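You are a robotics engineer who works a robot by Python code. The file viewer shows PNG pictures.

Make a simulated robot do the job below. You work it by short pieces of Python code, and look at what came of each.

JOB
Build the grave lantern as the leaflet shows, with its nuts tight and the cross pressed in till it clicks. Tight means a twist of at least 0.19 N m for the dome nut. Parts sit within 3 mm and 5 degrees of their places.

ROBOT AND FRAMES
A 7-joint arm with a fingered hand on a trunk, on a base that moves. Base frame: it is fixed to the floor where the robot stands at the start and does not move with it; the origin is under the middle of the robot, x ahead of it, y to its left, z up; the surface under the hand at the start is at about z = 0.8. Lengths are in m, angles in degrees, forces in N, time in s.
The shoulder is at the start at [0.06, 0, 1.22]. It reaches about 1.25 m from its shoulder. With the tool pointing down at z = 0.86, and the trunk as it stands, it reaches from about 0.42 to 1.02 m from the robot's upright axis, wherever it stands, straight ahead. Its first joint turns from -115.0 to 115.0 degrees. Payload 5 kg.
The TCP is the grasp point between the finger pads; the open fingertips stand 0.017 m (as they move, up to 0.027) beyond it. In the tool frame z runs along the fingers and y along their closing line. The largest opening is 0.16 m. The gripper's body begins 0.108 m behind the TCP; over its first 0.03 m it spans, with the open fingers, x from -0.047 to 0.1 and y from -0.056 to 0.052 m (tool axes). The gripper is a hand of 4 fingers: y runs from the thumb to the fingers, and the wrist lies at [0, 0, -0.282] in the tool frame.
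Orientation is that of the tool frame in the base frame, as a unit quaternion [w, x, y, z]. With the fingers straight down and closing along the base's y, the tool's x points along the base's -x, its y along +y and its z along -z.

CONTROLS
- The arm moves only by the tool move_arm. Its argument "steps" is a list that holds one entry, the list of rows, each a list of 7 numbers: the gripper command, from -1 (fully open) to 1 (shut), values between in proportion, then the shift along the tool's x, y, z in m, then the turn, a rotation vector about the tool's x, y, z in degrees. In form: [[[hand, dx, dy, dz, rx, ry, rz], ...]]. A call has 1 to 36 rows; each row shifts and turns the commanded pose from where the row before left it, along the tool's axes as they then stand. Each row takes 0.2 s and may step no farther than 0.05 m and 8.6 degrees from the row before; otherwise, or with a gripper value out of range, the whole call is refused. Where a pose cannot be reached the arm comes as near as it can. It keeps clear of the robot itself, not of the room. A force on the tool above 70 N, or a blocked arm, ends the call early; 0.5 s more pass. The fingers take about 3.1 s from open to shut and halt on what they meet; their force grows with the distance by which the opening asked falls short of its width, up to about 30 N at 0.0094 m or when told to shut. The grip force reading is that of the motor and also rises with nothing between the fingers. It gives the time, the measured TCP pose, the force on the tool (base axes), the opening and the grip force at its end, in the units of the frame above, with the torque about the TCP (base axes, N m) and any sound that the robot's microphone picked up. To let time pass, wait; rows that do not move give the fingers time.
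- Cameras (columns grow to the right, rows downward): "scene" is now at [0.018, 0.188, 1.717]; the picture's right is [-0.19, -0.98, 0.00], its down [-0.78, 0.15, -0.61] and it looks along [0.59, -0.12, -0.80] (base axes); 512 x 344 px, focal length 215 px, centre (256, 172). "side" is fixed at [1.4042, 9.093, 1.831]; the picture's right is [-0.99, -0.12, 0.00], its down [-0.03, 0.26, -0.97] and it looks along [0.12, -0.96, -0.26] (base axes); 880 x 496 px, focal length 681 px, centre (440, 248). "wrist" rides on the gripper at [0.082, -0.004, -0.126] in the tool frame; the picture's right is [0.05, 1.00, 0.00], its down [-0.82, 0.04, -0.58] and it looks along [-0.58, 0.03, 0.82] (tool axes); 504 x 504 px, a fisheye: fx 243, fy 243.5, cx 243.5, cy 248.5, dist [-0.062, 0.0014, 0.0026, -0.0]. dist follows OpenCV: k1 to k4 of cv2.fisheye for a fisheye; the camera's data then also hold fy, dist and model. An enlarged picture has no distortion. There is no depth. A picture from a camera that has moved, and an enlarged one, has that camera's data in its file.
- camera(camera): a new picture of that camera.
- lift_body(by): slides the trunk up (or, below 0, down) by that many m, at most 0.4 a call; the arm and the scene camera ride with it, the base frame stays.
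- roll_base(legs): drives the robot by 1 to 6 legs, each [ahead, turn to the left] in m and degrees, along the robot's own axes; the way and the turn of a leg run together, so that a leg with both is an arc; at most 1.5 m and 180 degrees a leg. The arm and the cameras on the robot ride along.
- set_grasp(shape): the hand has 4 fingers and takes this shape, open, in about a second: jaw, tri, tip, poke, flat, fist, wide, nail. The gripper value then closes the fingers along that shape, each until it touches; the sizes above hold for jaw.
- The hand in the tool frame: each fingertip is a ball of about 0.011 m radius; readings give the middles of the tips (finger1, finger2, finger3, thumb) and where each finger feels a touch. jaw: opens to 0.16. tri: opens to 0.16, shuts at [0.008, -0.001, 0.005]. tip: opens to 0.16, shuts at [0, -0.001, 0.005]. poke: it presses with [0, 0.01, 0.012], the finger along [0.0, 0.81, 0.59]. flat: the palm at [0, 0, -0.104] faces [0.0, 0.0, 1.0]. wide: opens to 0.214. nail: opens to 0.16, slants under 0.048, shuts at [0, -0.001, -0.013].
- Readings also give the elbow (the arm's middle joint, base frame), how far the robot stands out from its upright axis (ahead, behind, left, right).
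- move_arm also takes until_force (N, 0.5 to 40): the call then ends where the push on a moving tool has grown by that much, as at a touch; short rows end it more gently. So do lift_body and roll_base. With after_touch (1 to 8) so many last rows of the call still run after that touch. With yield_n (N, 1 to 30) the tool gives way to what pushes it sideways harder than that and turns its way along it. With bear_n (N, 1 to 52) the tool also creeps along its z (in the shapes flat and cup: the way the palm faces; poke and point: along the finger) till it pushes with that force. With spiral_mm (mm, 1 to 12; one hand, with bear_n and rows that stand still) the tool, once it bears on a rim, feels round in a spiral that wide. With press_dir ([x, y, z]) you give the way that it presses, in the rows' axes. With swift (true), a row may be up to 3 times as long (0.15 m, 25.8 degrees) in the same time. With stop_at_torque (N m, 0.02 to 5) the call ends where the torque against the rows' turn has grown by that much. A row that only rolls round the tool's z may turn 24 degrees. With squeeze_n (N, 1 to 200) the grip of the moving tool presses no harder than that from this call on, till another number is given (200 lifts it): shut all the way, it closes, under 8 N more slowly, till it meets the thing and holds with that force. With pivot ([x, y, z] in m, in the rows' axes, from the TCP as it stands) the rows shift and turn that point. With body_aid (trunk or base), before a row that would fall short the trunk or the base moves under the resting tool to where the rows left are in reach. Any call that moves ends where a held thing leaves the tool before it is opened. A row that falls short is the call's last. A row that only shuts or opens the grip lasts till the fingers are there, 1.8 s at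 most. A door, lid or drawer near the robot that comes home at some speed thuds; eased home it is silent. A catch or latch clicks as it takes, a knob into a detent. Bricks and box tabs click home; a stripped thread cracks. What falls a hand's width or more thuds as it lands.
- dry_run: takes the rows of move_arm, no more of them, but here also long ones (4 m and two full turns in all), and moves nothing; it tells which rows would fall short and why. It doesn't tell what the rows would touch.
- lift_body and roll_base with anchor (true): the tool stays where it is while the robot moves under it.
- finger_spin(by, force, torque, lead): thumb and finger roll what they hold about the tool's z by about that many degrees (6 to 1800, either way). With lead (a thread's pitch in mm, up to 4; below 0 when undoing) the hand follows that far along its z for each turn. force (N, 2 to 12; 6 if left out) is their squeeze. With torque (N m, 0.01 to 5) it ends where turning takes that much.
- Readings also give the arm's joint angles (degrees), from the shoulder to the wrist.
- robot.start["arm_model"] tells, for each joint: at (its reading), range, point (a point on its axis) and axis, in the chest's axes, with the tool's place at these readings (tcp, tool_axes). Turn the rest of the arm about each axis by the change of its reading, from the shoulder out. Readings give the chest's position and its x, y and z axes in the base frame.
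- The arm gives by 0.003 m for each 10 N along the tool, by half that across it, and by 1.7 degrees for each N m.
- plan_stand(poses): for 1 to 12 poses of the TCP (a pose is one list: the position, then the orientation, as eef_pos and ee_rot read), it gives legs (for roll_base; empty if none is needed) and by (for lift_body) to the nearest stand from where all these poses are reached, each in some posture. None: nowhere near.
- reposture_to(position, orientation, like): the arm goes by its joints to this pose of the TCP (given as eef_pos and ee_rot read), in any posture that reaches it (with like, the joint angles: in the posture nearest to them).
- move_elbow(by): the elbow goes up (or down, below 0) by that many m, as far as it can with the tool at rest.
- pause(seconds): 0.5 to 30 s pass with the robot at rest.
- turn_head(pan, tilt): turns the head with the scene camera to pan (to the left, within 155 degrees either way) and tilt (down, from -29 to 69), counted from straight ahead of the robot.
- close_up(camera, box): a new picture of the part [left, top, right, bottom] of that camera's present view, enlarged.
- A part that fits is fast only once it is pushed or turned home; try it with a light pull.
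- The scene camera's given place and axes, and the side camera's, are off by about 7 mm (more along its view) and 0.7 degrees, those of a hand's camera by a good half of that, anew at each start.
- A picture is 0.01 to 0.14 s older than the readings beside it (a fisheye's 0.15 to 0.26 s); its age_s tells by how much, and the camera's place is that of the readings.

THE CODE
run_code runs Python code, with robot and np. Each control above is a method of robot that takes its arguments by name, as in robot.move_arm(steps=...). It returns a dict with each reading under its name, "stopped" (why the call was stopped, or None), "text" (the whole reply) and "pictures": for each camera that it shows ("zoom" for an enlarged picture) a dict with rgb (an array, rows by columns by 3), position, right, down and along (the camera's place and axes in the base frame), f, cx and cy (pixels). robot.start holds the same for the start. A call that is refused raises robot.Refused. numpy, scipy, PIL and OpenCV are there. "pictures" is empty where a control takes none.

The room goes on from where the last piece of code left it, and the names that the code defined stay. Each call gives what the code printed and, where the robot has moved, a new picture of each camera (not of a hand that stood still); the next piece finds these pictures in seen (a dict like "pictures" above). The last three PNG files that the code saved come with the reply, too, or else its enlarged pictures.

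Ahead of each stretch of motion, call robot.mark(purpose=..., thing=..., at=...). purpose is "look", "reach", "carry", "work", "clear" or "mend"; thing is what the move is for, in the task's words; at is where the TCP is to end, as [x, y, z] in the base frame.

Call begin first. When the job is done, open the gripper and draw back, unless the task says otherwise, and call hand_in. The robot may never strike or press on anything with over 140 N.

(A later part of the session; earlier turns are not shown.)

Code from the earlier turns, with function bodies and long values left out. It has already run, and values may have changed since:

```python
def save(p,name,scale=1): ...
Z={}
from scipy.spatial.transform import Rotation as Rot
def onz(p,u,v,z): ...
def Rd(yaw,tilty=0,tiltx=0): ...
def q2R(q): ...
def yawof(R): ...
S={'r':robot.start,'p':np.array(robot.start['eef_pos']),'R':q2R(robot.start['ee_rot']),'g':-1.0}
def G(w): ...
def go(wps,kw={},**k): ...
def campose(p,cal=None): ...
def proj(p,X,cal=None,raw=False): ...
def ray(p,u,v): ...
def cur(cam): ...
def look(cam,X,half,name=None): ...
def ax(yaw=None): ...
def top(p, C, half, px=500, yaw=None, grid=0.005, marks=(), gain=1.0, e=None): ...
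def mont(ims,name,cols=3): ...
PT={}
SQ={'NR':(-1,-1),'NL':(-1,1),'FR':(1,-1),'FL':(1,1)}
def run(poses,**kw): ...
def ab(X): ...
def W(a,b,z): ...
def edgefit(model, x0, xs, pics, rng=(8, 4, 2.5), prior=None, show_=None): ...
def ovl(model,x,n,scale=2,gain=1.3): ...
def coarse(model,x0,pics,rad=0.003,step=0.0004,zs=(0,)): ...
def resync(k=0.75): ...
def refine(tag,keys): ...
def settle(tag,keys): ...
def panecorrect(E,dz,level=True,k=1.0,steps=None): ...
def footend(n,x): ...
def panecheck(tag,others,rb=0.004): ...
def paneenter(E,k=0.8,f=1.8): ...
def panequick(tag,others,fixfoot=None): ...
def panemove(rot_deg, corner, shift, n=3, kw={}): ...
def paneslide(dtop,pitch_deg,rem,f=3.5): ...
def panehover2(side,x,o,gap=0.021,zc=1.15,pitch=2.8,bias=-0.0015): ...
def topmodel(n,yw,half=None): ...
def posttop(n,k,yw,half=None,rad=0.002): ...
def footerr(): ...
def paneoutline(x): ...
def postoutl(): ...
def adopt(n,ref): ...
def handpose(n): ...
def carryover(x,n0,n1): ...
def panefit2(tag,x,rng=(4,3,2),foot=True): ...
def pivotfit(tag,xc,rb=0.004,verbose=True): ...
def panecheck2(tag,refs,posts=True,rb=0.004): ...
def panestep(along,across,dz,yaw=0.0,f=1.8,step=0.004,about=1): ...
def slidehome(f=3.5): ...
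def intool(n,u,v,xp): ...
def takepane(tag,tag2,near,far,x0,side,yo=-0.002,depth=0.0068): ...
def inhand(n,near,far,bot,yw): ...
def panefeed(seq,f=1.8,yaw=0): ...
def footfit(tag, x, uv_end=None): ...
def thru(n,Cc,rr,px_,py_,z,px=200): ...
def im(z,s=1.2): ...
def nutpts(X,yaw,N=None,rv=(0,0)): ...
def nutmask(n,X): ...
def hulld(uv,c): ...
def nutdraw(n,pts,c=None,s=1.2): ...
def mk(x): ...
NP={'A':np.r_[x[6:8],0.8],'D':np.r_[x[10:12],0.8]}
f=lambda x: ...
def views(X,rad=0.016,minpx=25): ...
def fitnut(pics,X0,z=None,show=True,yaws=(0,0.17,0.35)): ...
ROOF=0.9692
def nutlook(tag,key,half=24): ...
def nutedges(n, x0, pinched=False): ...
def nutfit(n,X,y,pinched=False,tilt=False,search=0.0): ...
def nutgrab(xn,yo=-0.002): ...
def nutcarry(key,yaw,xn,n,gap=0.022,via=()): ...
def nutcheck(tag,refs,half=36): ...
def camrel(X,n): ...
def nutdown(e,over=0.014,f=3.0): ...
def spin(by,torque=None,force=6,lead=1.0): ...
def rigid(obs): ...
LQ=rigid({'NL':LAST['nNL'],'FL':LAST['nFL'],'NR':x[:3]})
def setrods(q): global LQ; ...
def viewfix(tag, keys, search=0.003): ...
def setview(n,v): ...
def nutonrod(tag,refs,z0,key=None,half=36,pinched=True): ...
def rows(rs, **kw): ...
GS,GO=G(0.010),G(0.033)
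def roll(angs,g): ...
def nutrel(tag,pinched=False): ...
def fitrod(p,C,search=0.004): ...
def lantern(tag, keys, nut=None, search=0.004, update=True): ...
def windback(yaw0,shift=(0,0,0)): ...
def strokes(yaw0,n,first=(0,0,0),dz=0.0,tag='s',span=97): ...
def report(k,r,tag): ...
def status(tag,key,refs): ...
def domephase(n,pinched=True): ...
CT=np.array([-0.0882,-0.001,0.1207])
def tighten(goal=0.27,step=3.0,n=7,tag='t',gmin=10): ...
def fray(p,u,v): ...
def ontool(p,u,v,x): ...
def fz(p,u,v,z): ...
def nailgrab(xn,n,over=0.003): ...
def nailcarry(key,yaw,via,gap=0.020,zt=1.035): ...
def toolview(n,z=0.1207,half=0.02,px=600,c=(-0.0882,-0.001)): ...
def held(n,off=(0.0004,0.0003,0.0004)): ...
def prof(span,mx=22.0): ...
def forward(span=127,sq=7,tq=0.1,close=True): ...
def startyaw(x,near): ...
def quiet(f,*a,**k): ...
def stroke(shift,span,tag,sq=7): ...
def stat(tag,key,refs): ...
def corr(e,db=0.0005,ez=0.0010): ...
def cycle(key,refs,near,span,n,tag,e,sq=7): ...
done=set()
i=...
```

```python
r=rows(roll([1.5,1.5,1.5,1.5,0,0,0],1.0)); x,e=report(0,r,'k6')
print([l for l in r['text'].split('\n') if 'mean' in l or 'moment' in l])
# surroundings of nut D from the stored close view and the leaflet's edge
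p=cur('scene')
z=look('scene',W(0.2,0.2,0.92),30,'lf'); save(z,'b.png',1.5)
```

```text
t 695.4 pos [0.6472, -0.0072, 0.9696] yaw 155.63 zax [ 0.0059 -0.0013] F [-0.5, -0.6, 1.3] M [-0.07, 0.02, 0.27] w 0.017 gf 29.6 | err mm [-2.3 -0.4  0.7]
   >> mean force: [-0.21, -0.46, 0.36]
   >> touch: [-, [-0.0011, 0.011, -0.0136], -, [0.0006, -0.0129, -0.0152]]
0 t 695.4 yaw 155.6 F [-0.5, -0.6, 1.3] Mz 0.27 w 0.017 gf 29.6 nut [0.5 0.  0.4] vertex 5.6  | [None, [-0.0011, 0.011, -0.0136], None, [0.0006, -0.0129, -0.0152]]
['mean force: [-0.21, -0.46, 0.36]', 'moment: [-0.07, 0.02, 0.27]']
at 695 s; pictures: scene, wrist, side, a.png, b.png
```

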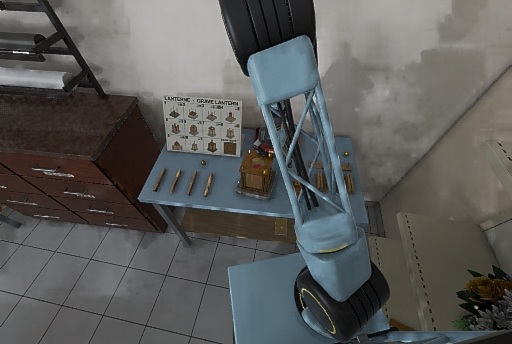

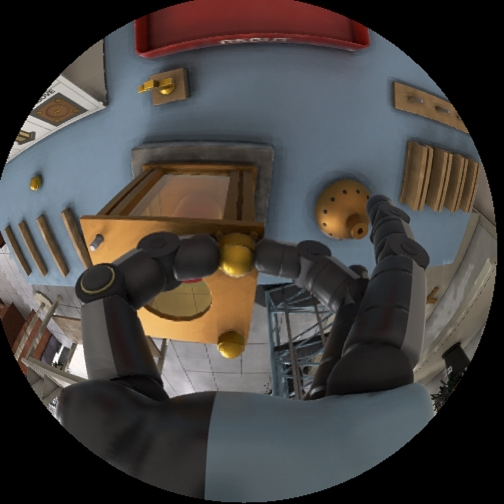

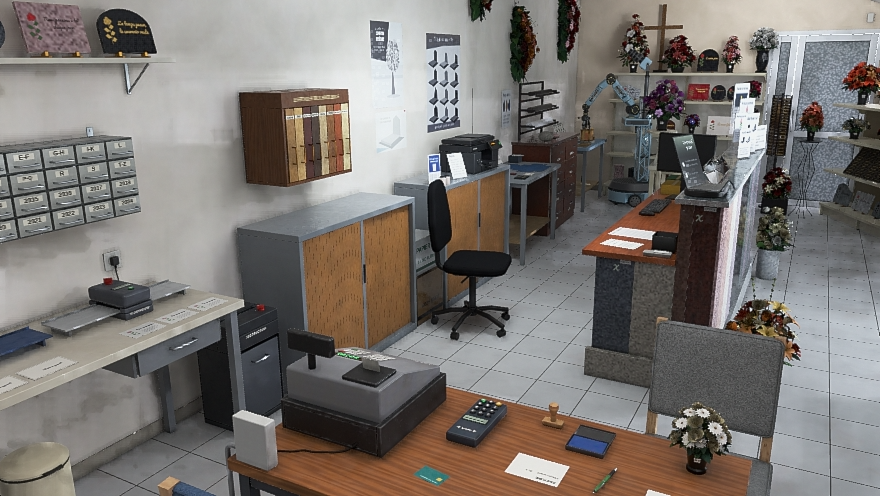

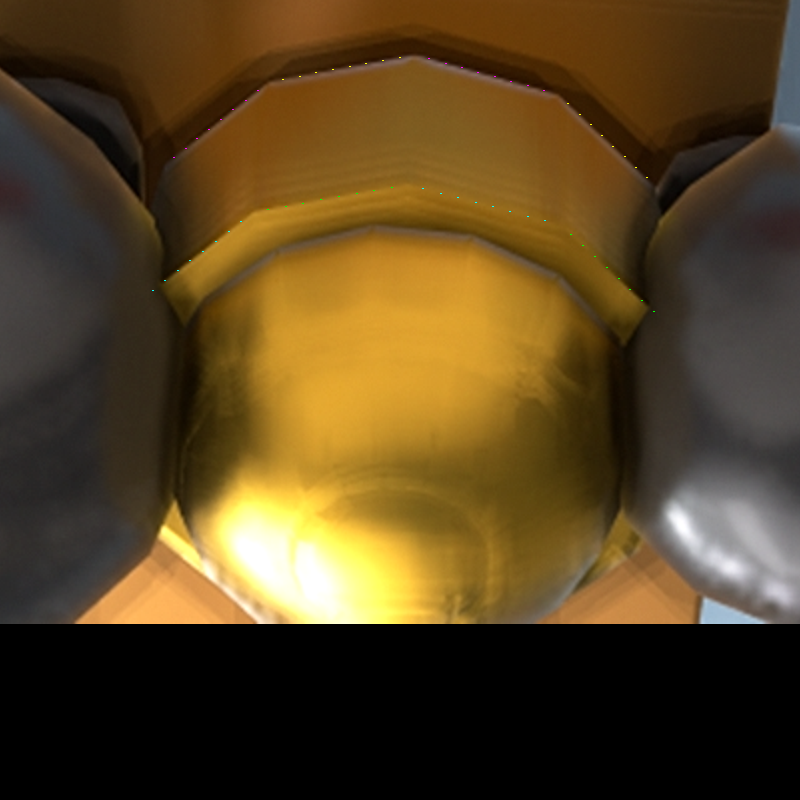

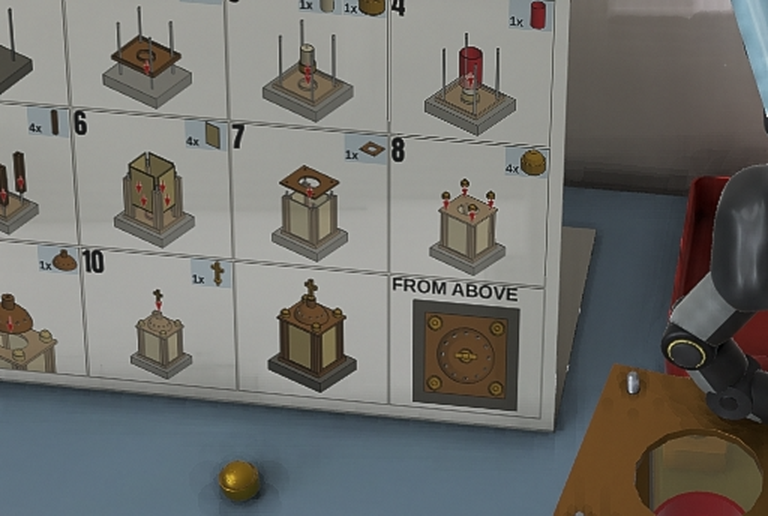

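```python
z=Z['lf']; c=onz(z,555/1.5,430/1.5,0.80); print('bottom corner',ab(c))
ps=cur('scene'); z2=look('scene',W(0.25,0.25,1.0),45,'lf2'); save(z2,'b.png',1.5)
# right edge assumed at constant b
A,B=ax()
for u,v in[(561,200),(568,0)]:
    o,d=ray(z,u/1.5,v/1.5); t=((c-o)@B)/(d@B); print(ab(o+t*d))
pw=cur('wrist')
print(ab(fz(pw,107,108,0.80)))
for u,v in [(104,60),(103,46)]:
    o,d=fray(pw,u,v); t=((c-o)@B)/(d@B); print('wrist',ab(o+t*d))
print('FL',ab(PT['rodFL']),'NL',ab(PT['rodNL']))
```

```text
bottom corner [0.1738 0.095  0.8   ]
[0.2406 0.095  0.9395]
[0.2983 0.095  1.0439]
[0.1694 0.097  0.8   ]
wrist [0.2468 0.095  0.7996]
wrist [0.2716 0.095  0.8011]
FL [0.0635 0.0246 0.9816] NL [-0.0354  0.0393  0.9816]
at 695 s; pictures: b.png
```

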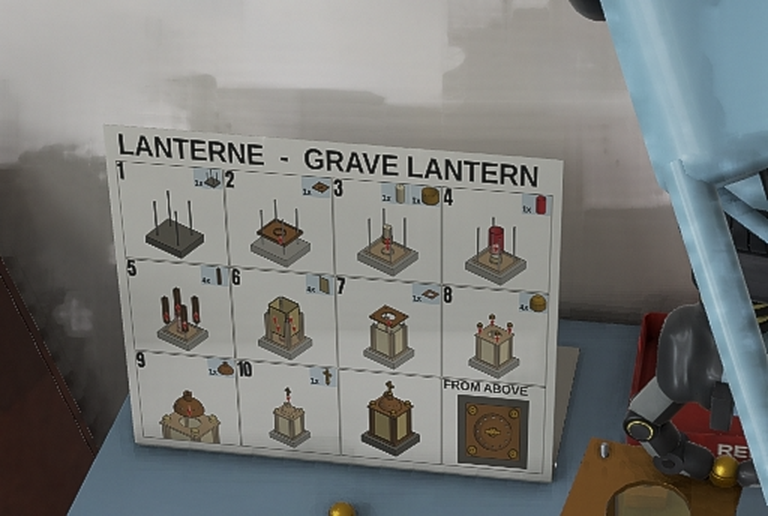

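```python
for u,v in [(92,85),(78,68)]:
    o,d=fray(pw,u,v); t=((c-o)@B)/(d@B); print('wrist edge',ab(o+t*d))
robot.mark(purpose="clear",thing="dome nut",at=[0.647,-0.007,1.01])
GO=G(0.032)
r=rows([[GO,0,0,0,0,0,0]])
assert r['width']>0.028 and np.linalg.norm(r['contact_force'])<4
x,e=stat('k7','FR',['FL','NL'])
p0=S['p'].copy(); C=NP['D']
robot.mark(purpose="reach",thing="dome nut",at=[float(C[0]),float(C[1]),0.80])
r=go([(p0+[0,0,0.06],None),([0.725,-0.40,1.0],Rd(-197)),([C[0],C[1],0.91],Rd(-197)),([C[0],C[1],0.843],None)],rad=0.05,v=0.04,acc=0.008)
resync()
X,y,X2=nutlook('D1','D',30)
xn,i=nutfit('D1_n',X2,y); print((camrel(xn[:3],'D1_n')-CT)*1000); i.save('b.png')
```

```text
wrist edge [0.2057 0.095  0.8339]
wrist edge [0.2308 0.095  0.8619]
t 697.2 pos [0.6473, -0.0071, 0.9694] yaw 155.18 zax [ 0.0054 -0.0032] F [-0.6, -0.6, 0.7] M [0.03, -0.04, -0.04] w 0.0334 gf 0.1 | err mm [-2.2 -0.3  0.5]
   >> mean force: [0.09, 0.1, 0.18]
k7 open: nut [-0.   0.1  0.4] at [ 0.6473 -0.0064  0.9746] vertex 6.2 base over roof 4.06 roof under cam 125.7 lantern [  0.6238   0.0603 -25.6045]
t 701.8 pos [0.7177, -0.4797, 0.8409] yaw 162.86 zax [0.0023 0.0017] F [0.5, -0.9, -0.2] M [-0.01, -0.02, -0.01] w 0.0332 gf 0.1 | err mm [-4.1 -0.3 -2.1]
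['D1_n'] nut [ 0.7196 -0.4784  0.8028] [ 0.2602 -0.5021  0.8028] vertex yaw 28.0 med px 1.07
['D1_n'] nut [ 0.7193 -0.4783  0.8022] [ 0.2599 -0.5021  0.8022] vertex yaw 27.9 med px 1.21
nut in tool mm [ 1.35   -1.6835 38.1063] free z [ 1.0601 -1.702  38.68  ] flat vs pinch 0.1
edgefit median px 0.19
nut [ 0.72   -0.4786  0.8033] in tool mm [ 1.8292 -1.6216 37.5851] flat vs pinch 0.1 tilt [0. 0.]
[ 3.0246 -1.3437 43.7888]
at 702 s; pictures: scene, wrist, side, a.png, b.png
```

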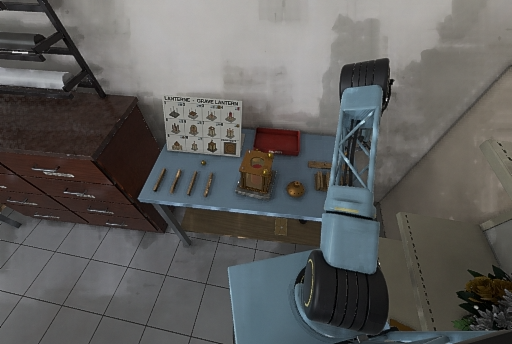

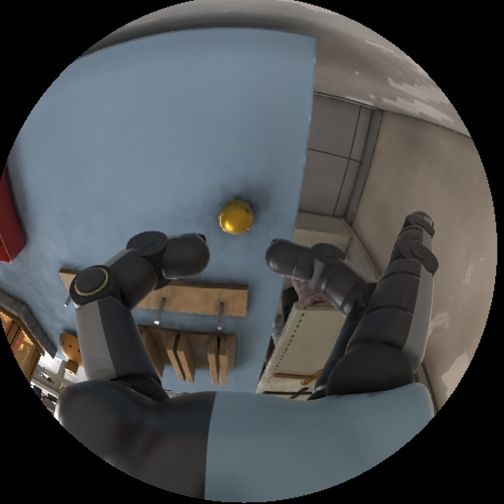

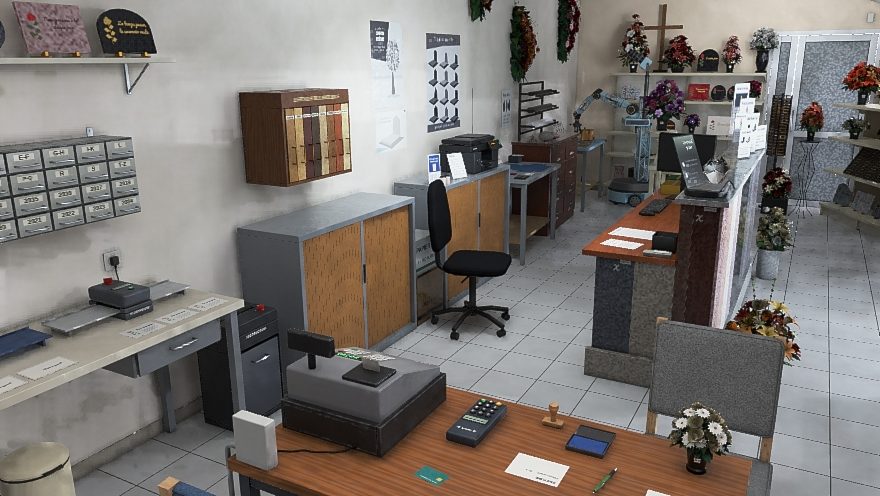

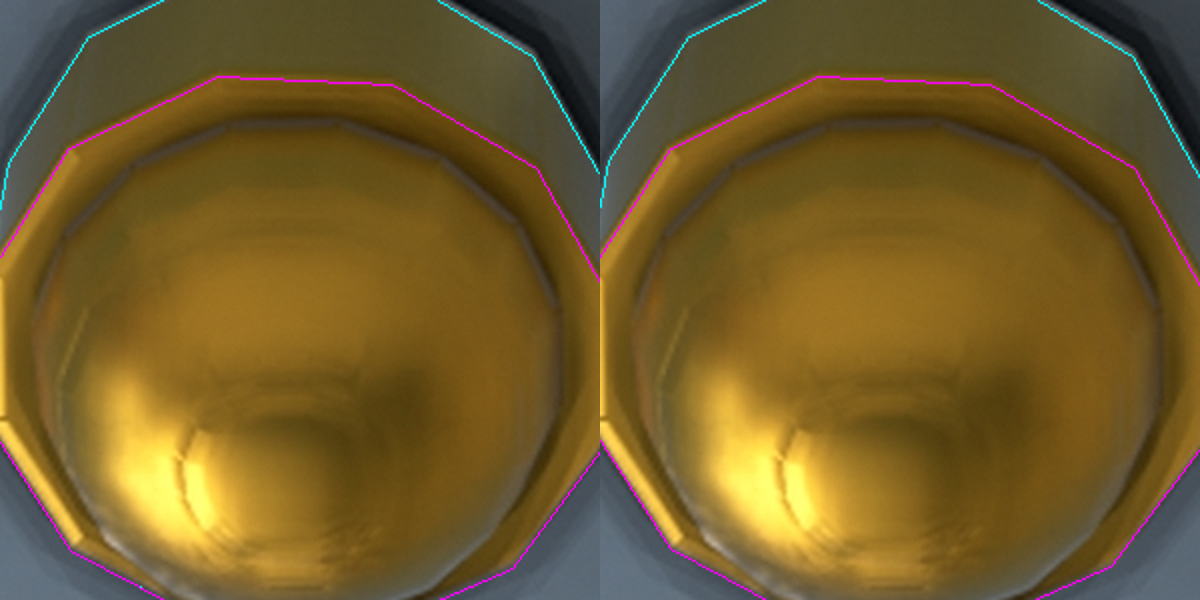

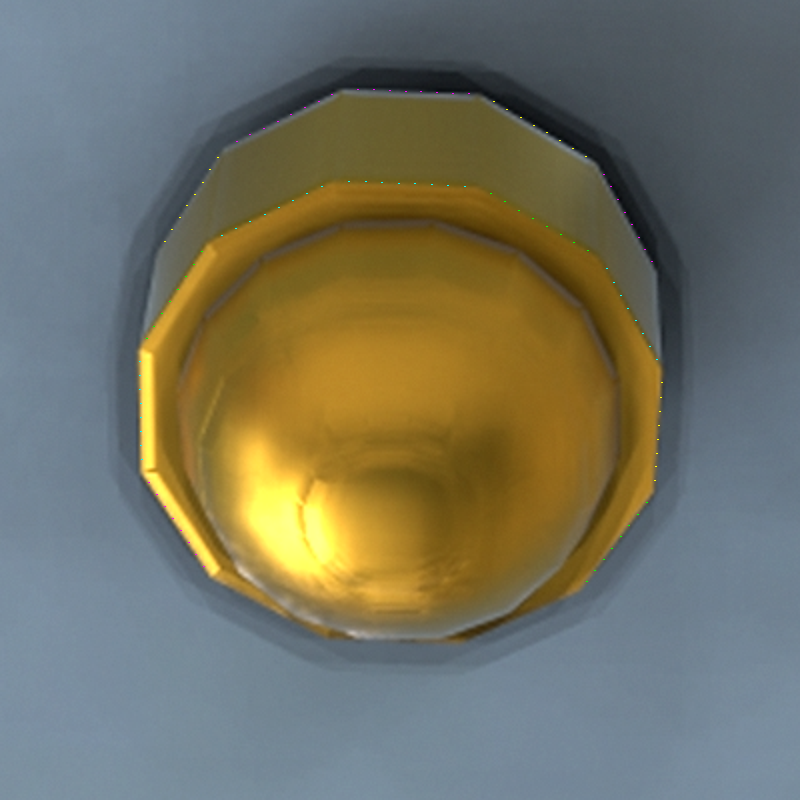

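```python
r=nailgrab(xn,'D1_n')
x,e=report(0,r,'D2')
if np.abs(e[:2]).max()<0.0021 and e[2]<0.0016:
    r=rows([[GS,0,0,0,0,0,0]]*2,squeeze_n=9)
    if r['gripper_force']<5: r=rows([[GS,0,0,0,0,0,0]]*2)
    if r['gripper_force']>=5 and not r['stopped']:
        robot.mark(purpose="carry",thing="dome nut",at=[0.690,0.083,0.974])
        r=rows([[GS,0,0,-d,0,0,0] for d in(0.004,0.008,0.008,0.008)])
    x,e=report(0,r,'D3')
    mont([toolview(n) for n in['D2x0_n','D3x0_n','c3x0_n']],'a.png',3)
```

```text
t 704.8 pos [0.721, -0.4781, 0.7984] yaw 162.86 zax [0.0023 0.0017] F [-0.3, -0.4, 0.5] M [-0.01, 0.0, 0.02] w 0.0327 gf 0.1 | err mm [-1.1  1.1  0. ]
   >> touch: [-, [-0.0026, 0.0205, -0.0008], -, -]
   >> stopped in row 12: the force on the tool changed by as much as was asked; the commanded pose now lies on the row's line, as far along as the tool got
0 t 704.8 yaw 162.9 F [-0.3, -0.4, 0.5] Mz 0.02 w 0.0327 gf 0.1 nut [-0.7  0.2  0.8] vertex 28.2 stopped in row 12: the force on the tool changed by as much as was ask | [None, [-0.0026, 0.0205, -0.0008], None, None]
t 706.1 pos [0.722, -0.4797, 0.7986] yaw 162.86 zax [0.0023 0.0017] F [0.8, 0.2, 0.0] M [-0.01, -0.01, -0.03] w 0.0194 gf 9.1 | err mm [-0.1 -0.5  0.2]
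   >> mean force: [-0.07, -0.01, 0.55]
   >> touch: [-, [0.0014, 0.0109, -0.0119], -, [-0.0009, -0.012, -0.014]]
t 707.4 pos [0.7217, -0.4785, 0.8256] yaw 162.86 zax [0.0023 0.0017] F [0.1, 0.6, -0.3] M [-0.01, -0.01, -0.02] w 0.0193 gf 9.0 | err mm [-0.4  0.7 -0.8]
   >> touch: [-, [0.0011, 0.0116, -0.0124], -, [-0.0009, -0.0121, -0.0146]]
0 t 707.4 yaw 162.9 F [0.1, 0.6, -0.3] Mz -0.02 w 0.0193 gf 9.0 nut [-2.   0.6  2.5] vertex 1.4  | [None, [0.0011, 0.0116, -0.0124], None, [-0.0009, -0.0121, -0.0146]]
at 707 s; pictures: scene, wrist, side, a.png
```

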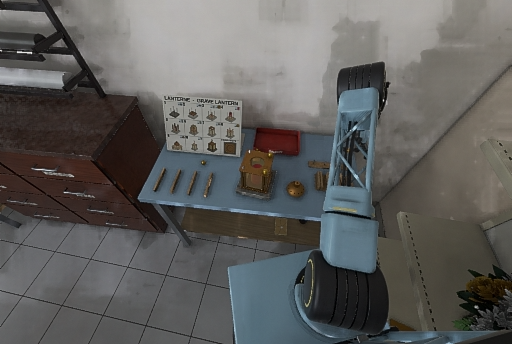

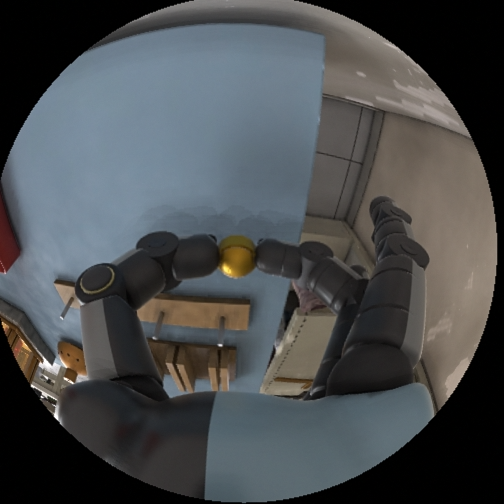

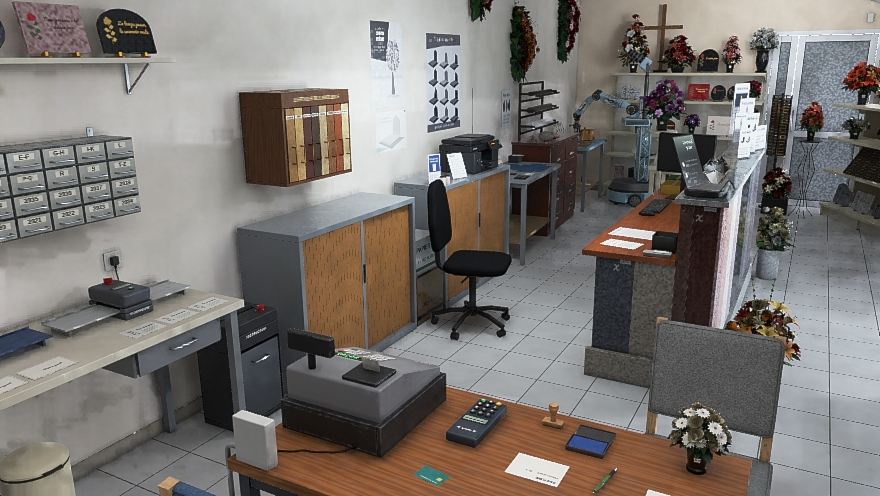

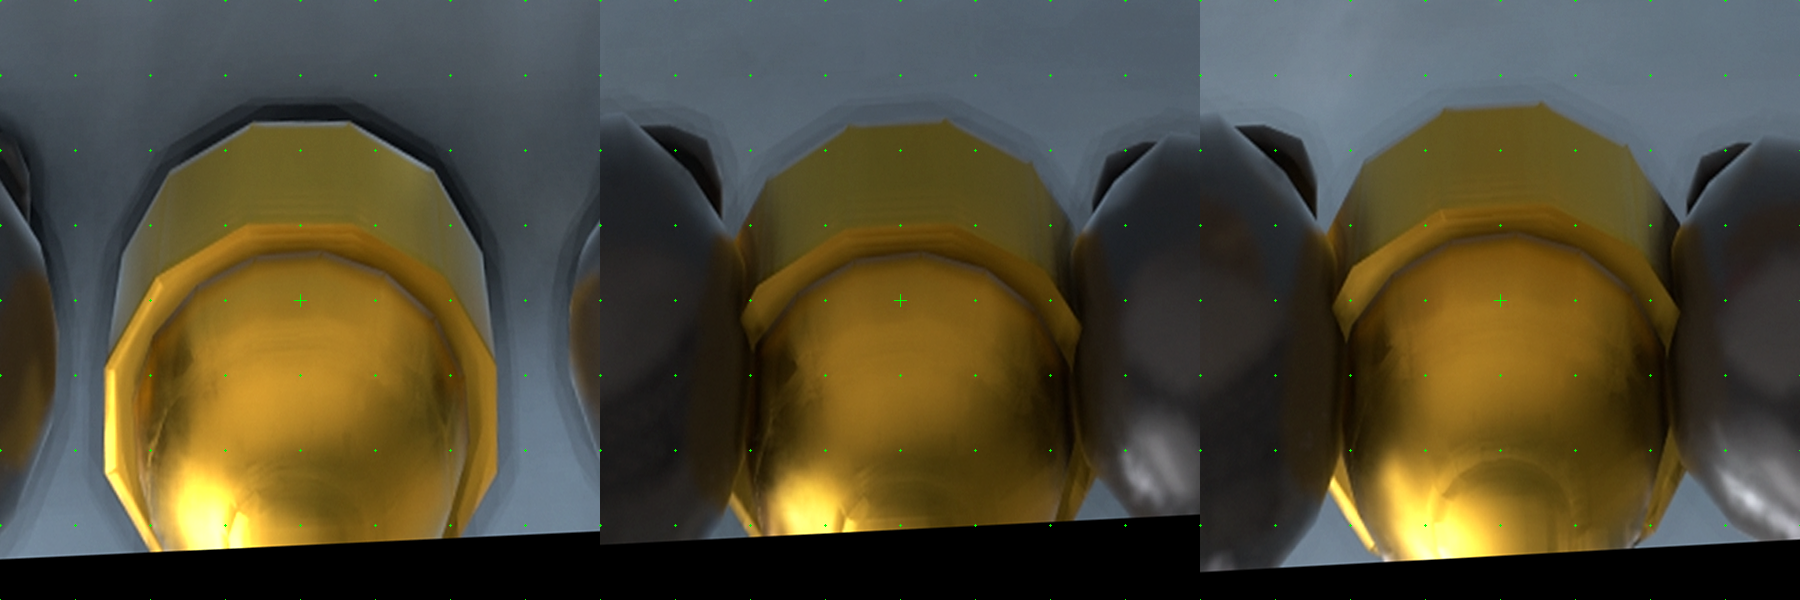

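```python
resync(0.5); p0=S['p'].copy()
r=nailcarry('FL',5,[(p0+[0,-0.0,0.07],Rd(-188)),([0.70,-0.33,1.035],Rd(-135)),([0.69,-0.08,1.04],Rd(-55))])
x,_=report(0,r,'D4')
q=lantern('D4',['FL','NL'],search=0.006)
OFF=(-0.0007,0.0005,0.0008)
e=held('D4x0_n',OFF)-PT['rodFL']-[0,0,q[3]]; print('nut minus rod mm',e*1000,[l for l in r['text'].split('\n') if l.startswith('joint')])
mont([toolview(n,half=0.026) for n in['D3x0_n','D4x0_n']],'a.png',3)
```

```text
t 714.1 pos [0.6915, 0.0834, 0.9952] yaw 4.93 zax [-0.004  -0.0002] F [0.6, 0.3, -1.3] M [0.01, 0.04, -0.01] w 0.019 gf 8.8 | err mm [ 0.6  0.3 -0.9]
   >> touch: [-, [0.0011, 0.0107, -0.0114], -, [-0.0008, -0.0116, -0.0139]]
0 t 714.1 yaw 4.9 F [0.6, 0.3, -1.3] Mz -0.01 w 0.019 gf 8.8 nut [ 1.   0.3 -2.5] vertex 22.9  | [None, [0.0011, 0.0107, -0.0114], None, [-0.0008, -0.0116, -0.0139]]
lantern from ['FL', 'NL'] centre [0.6245 0.0601] yaw -25.75 dz -3.5 mm worst 2.4
nut minus rod mm [ 2.6018 -0.7153 21.6348] ['joint angles: [7.9, 35.4, 20.1, 107.2, -17.7, 40.7, -72.6]', "joints allow a turn about the tool's z of: [310.0, -130.0]"]
at 714 s; pictures: scene, wrist, side, b.png, a.png
```

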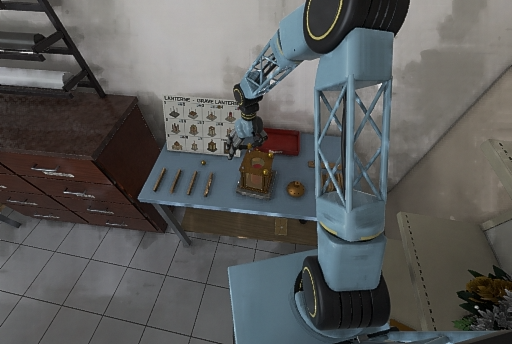

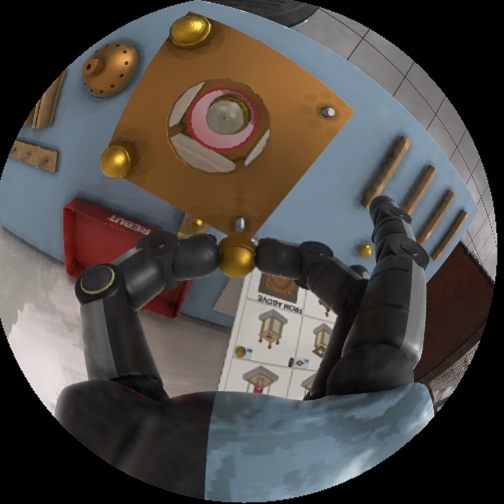

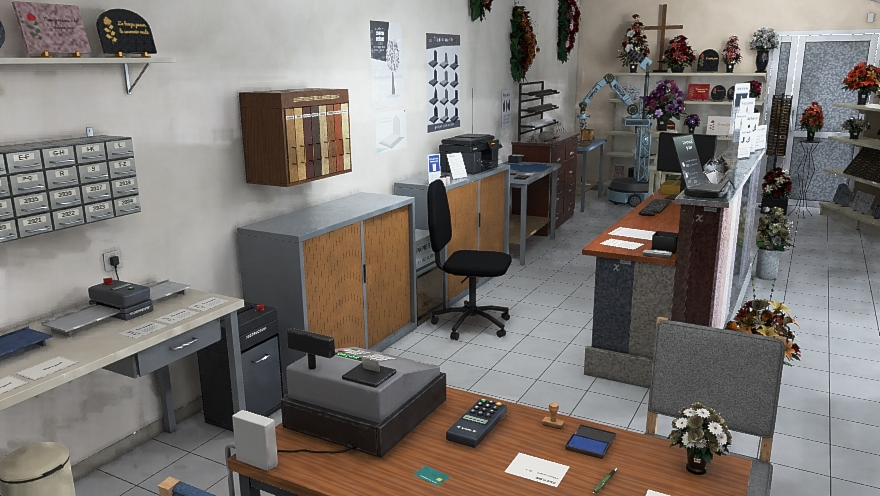

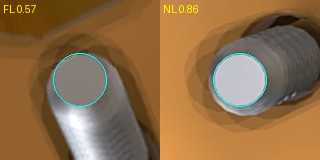

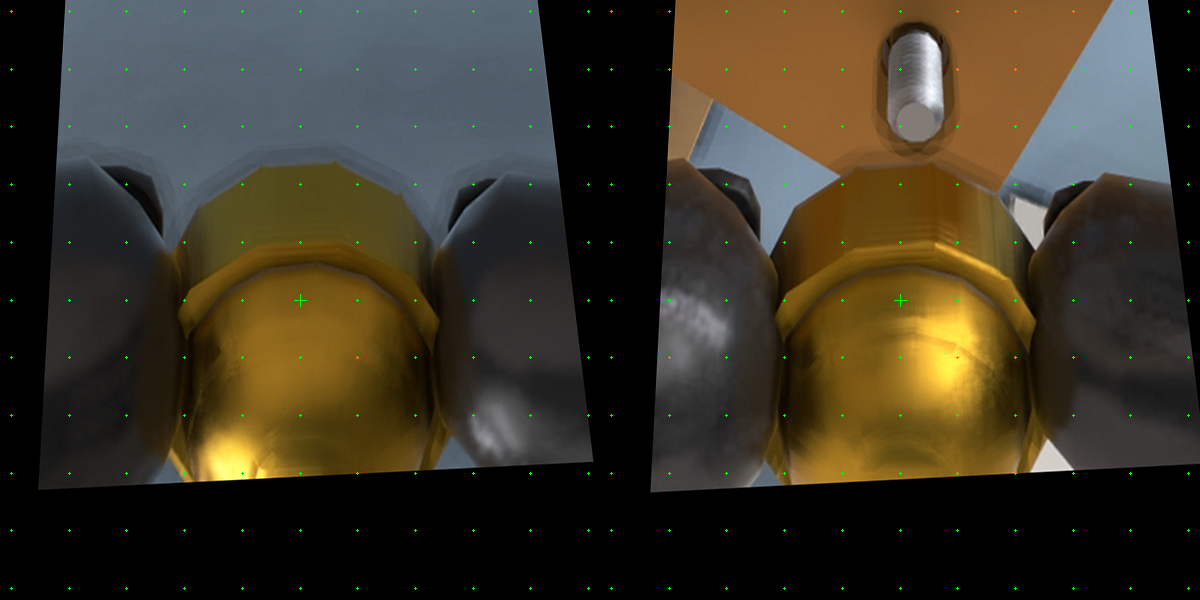

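```python
def sqedges(q,h,z):
    Rz=Rot.from_euler('z',q[2],degrees=True); C=[np.r_[q[:2],z]+Rz.apply([h*sx,h*sy,0]) for sx,sy in[(1,1),(1,-1),(-1,-1),(-1,1)]]
    return [(C[i],C[(i+1)%4]) for i in range(4)]
def roofpts(p,q,h=0.0642):
    # samples along the roof's top edges that the hand and the nuts don't hide
    out=[]; ts=np.linspace(0.02,0.98,49)
    for k,(a_,b_) in enumerate(sqedges(q,h,ROOF)):
        X=a_+ts[:,None]*(b_-a_); uv=proj(p,X); ok=(np.hypot(uv[:,0]-243.5,uv[:,1]-248.5)<238)&(uv[:,1]<222)&(uv[:,1]>4)&~((uv[:,0]>362)&(uv[:,1]>188))
        for kk in DONE:
            for dz in(0.008,0.016): ok&=np.linalg.norm(uv-proj(p,np.r_[PT['rod'+kk][:2],ROOF+dz]),axis=1)>27
        idx=np.where(ok)[0]
        for g in np.split(idx,np.where(np.diff(idx)>1)[0]+1):
            if len(g)>=4: out.append((k,ts[g]))
    return out
def rooffit(tag,h=None,pic=None):
    p=pic or cur('wrist'); n=tag+'_w'; Z[n]=dict(p); Z[n].setdefault('rd',{k:v for k,v in S['r'].items() if k!='pictures'}); h=h or RH
    sel=roofpts(p,LQ,h)
    def m(x):
        E=sqedges(x,h,ROOF+x[3]); return [(n,E[k][0]+t[:,None]*(E[k][1]-E[k][0])) for k,t in sel]
    x=np.r_[LQ,0.]; d=coarse(m,x,[n],rad=0.004,step=0.0008,zs=(-0.003,-0.0015,0,0.0015,0.003)); x[[0,1,3]]+=d
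    x=edgefit(m,x,[.001,.001,1,.001],[n],rng=(3,2,1.5))
    ovl(m,x,n,3,1.2).save('b.png'); print('roof',np.round(x[:2],4),'yaw %.2f dz %.1f'%(x[2],x[3]*1000),'edges',[k for k,t in sel]); return x
DONE=['NR','FR']; RH=0.0642
for h in(0.0635,0.064,0.0645,0.065): x=rooffit('D4',h)
```

```text
edgefit median px 0.09
roof [0.6238 0.0609] yaw -26.12 dz 0.9 edges [0, 1, 2, 3]
edgefit median px 0.10
roof [0.624  0.0608] yaw -26.11 dz -0.2 edges [0, 1, 2, 3]
edgefit median px 0.06
roof [0.6241 0.0606] yaw -26.10 dz -1.4 edges [0, 1, 2, 3]
edgefit median px 0.09
roof [0.6242 0.0605] yaw -26.11 dz -2.6 edges [0, 1, 2, 3]
at 714 s; pictures: b.png
```

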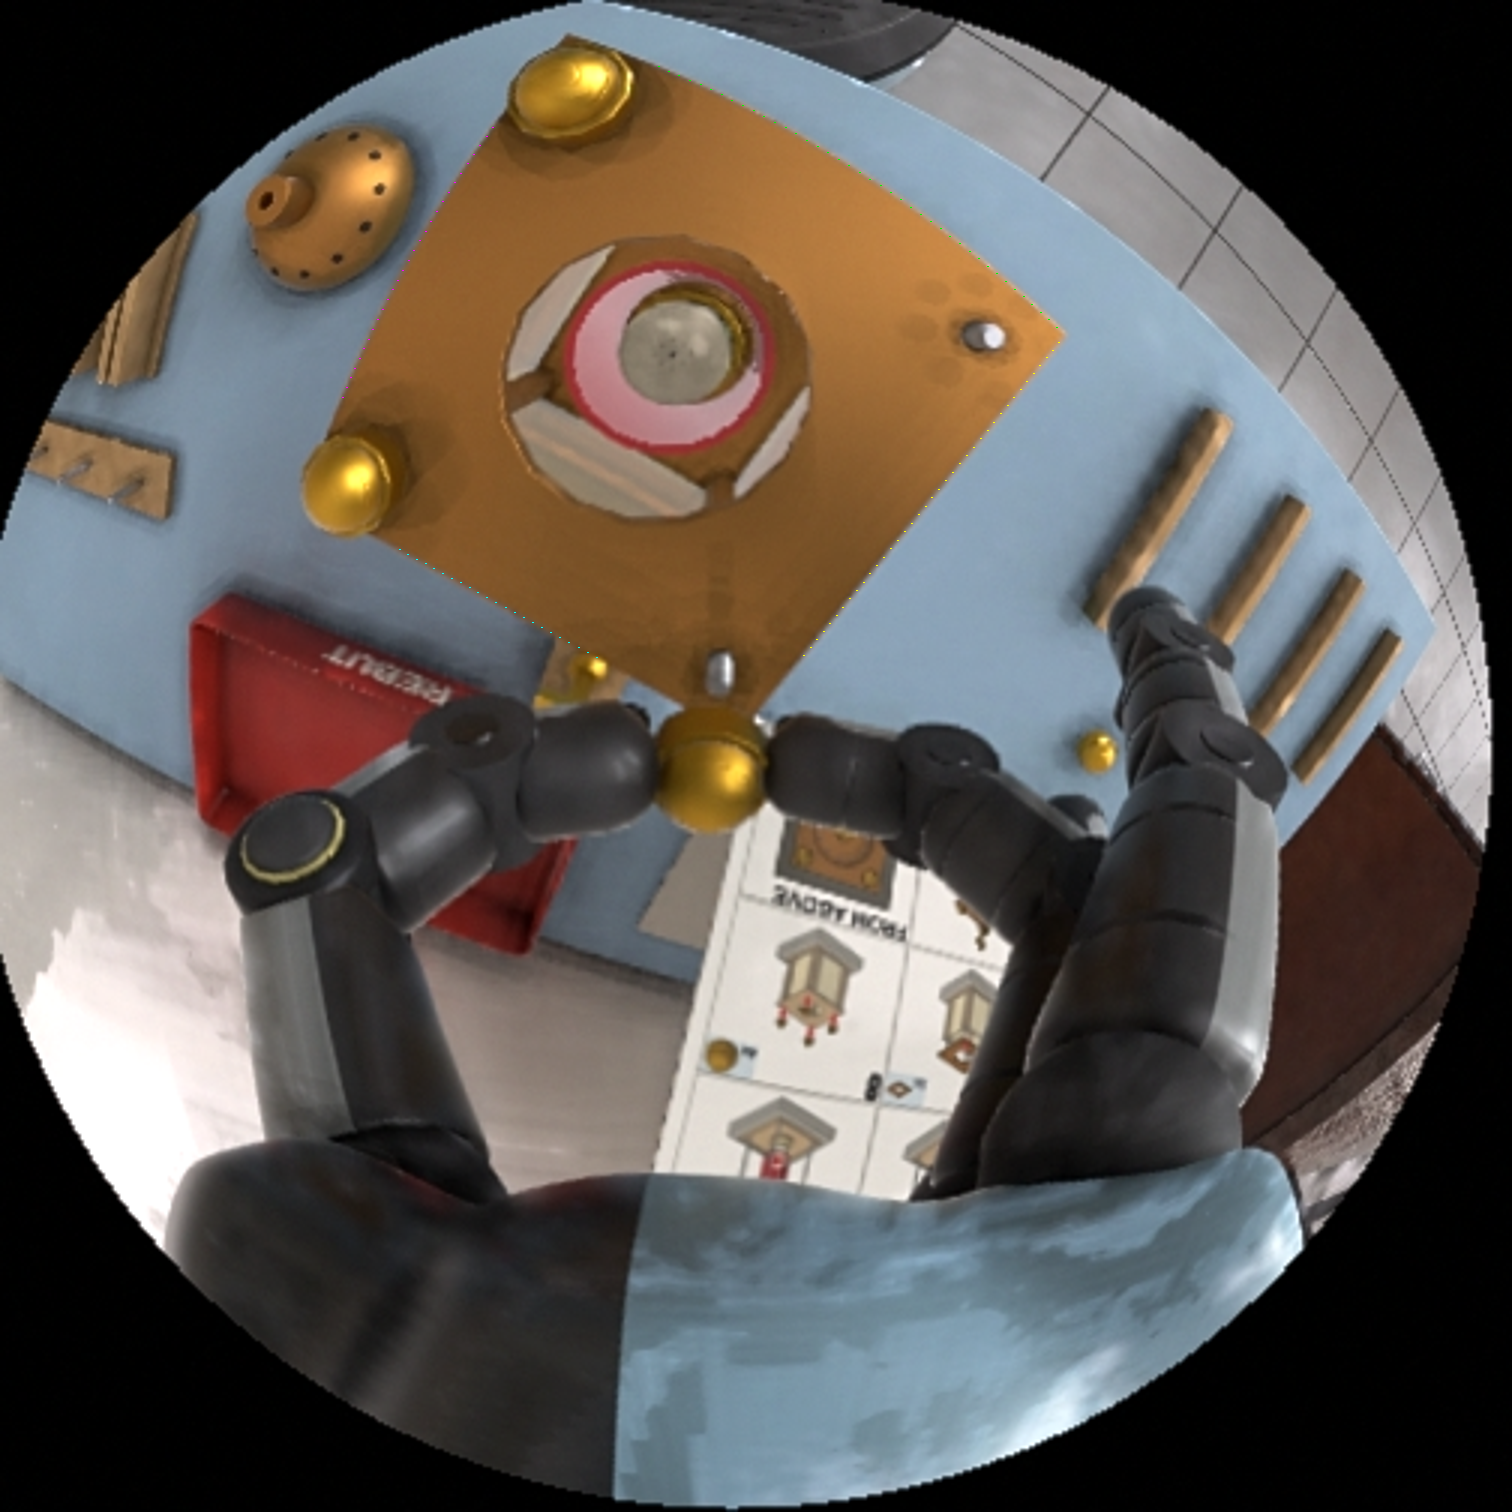

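```python
RH=0.0652
xr=rooffit('D4'); X,s=fitrod(Z['D4_rodFL'],PT['rodFL']+[0,0,xr[3]],0.005)
def rodof(x,k): return np.r_[x[:2],0.9816+x[3]]+Rot.from_euler('z',x[2],degrees=True).apply(np.r_[0.05*np.array(SQ[k]),0])
RO=X-rodof(xr,'FL'); print('rod vs roof model mm',RO*1000)
e=held('D4x0_n',OFF)-X; print(e*1000)
p0=S['p'].copy()
r=run([(p0-np.r_[e[:2],0]*min(1,(i+1)/2)+[0,0,-h],S['R'],S['g']) for i,h in enumerate([0.004,0.008,0.012,e[2]-0.007])],until_force=3)
x,_=report(0,r,'D5'); xr=rooffit('D5'); e=held('D5x0_n',OFF)-rodof(xr,'FL')-RO; print('nut minus rod',e*1000)
if np.abs(e[:2]).max()<0.002 and not r['stopped']:
    p0=S['p'].copy()
    r=run([(p0-np.r_[e[:2],0]*0.8*min(1,(i+1)/2)+[0,0,-h],S['R'],S['g']) for i,h in enumerate(e[2]+np.array([-0.005,-0.003,-0.001,0.001,0.0025,0.004,0.0055,0.007,0.0085]))],until_force=3)
    x,_=report(0,r,'D6'); xr=rooffit('D6'); e=held('D6x0_n',OFF)-rodof(xr,'FL')-RO; print('nut minus rod',e*1000)
    mont([toolview(n,half=0.026) for n in['D5x0_n','D6x0_n']],'a.png',3)
```

```text
edgefit median px 0.10
roof [0.6243 0.0605] yaw -26.10 dz -3.1 edges [0, 1, 2, 3]
rod vs roof model mm [-0.2903  0.0185  0.    ]
[ 2.9021 -0.7085 21.2054]
t 715.2 pos [0.6888, 0.0842, 0.9837] yaw 4.93 zax [-0.002  -0.0001] F [0.2, 0.5, -0.2] M [0.01, 0.0, 0.0] w 0.019 gf 8.5 | err mm [0.8 0.4 1.8]
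   >> touch: [-, [0.0017, 0.0112, -0.0117], -, [-0.0002, -0.0124, -0.0137]]
0 t 715.2 yaw 4.9 F [0.2, 0.5, -0.2] Mz 0.0 w 0.019 gf 8.5 nut [-2.4  0.5  3.2] vertex 24.3  | [None, [0.0017, 0.0112, -0.0117], None, [-0.0002, -0.0124, -0.0137]]
edgefit median px 0.08
roof [0.625  0.0607] yaw -26.13 dz -1.8 edges [0, 1, 2, 3]
nut minus rod [-0.0127  0.146   6.8087]
t 717.3 pos [0.6884, 0.0854, 0.9733] yaw 4.93 zax [-0.004  -0.0002] F [0.2, 0.8, -0.7] M [0.01, 0.02, 0.01] w 0.0188 gf 9.3 | err mm [0.4 1.7 0. ]
   >> touch: [-, [0.0012, 0.0107, -0.0113], -, [-0.0012, -0.0121, -0.0132]]
   >> stopped in row 8: the force on the tool changed by as much as was asked; the commanded pose now lies on the row's line, as far along as the tool got
0 t 717.3 yaw 4.9 F [0.2, 0.8, -0.7] Mz 0.01 w 0.0188 gf 9.3 nut [-1.5  0.2  1.3] vertex 23.4 stopped in row 8: the force on the tool changed by as much as was aske | [None, [0.0012, 0.0107, -0.0113], None, [-0.0012, -0.0121, -0.0132]]
edgefit median px 0.09
roof [0.6238 0.0614] yaw -26.14 dz 0.7 edges [0, 1, 2, 3]
nut minus rod [ 0.134   0.2417 -5.2978]
at 717 s; pictures: scene, wrist, side, b.png, a.png
```

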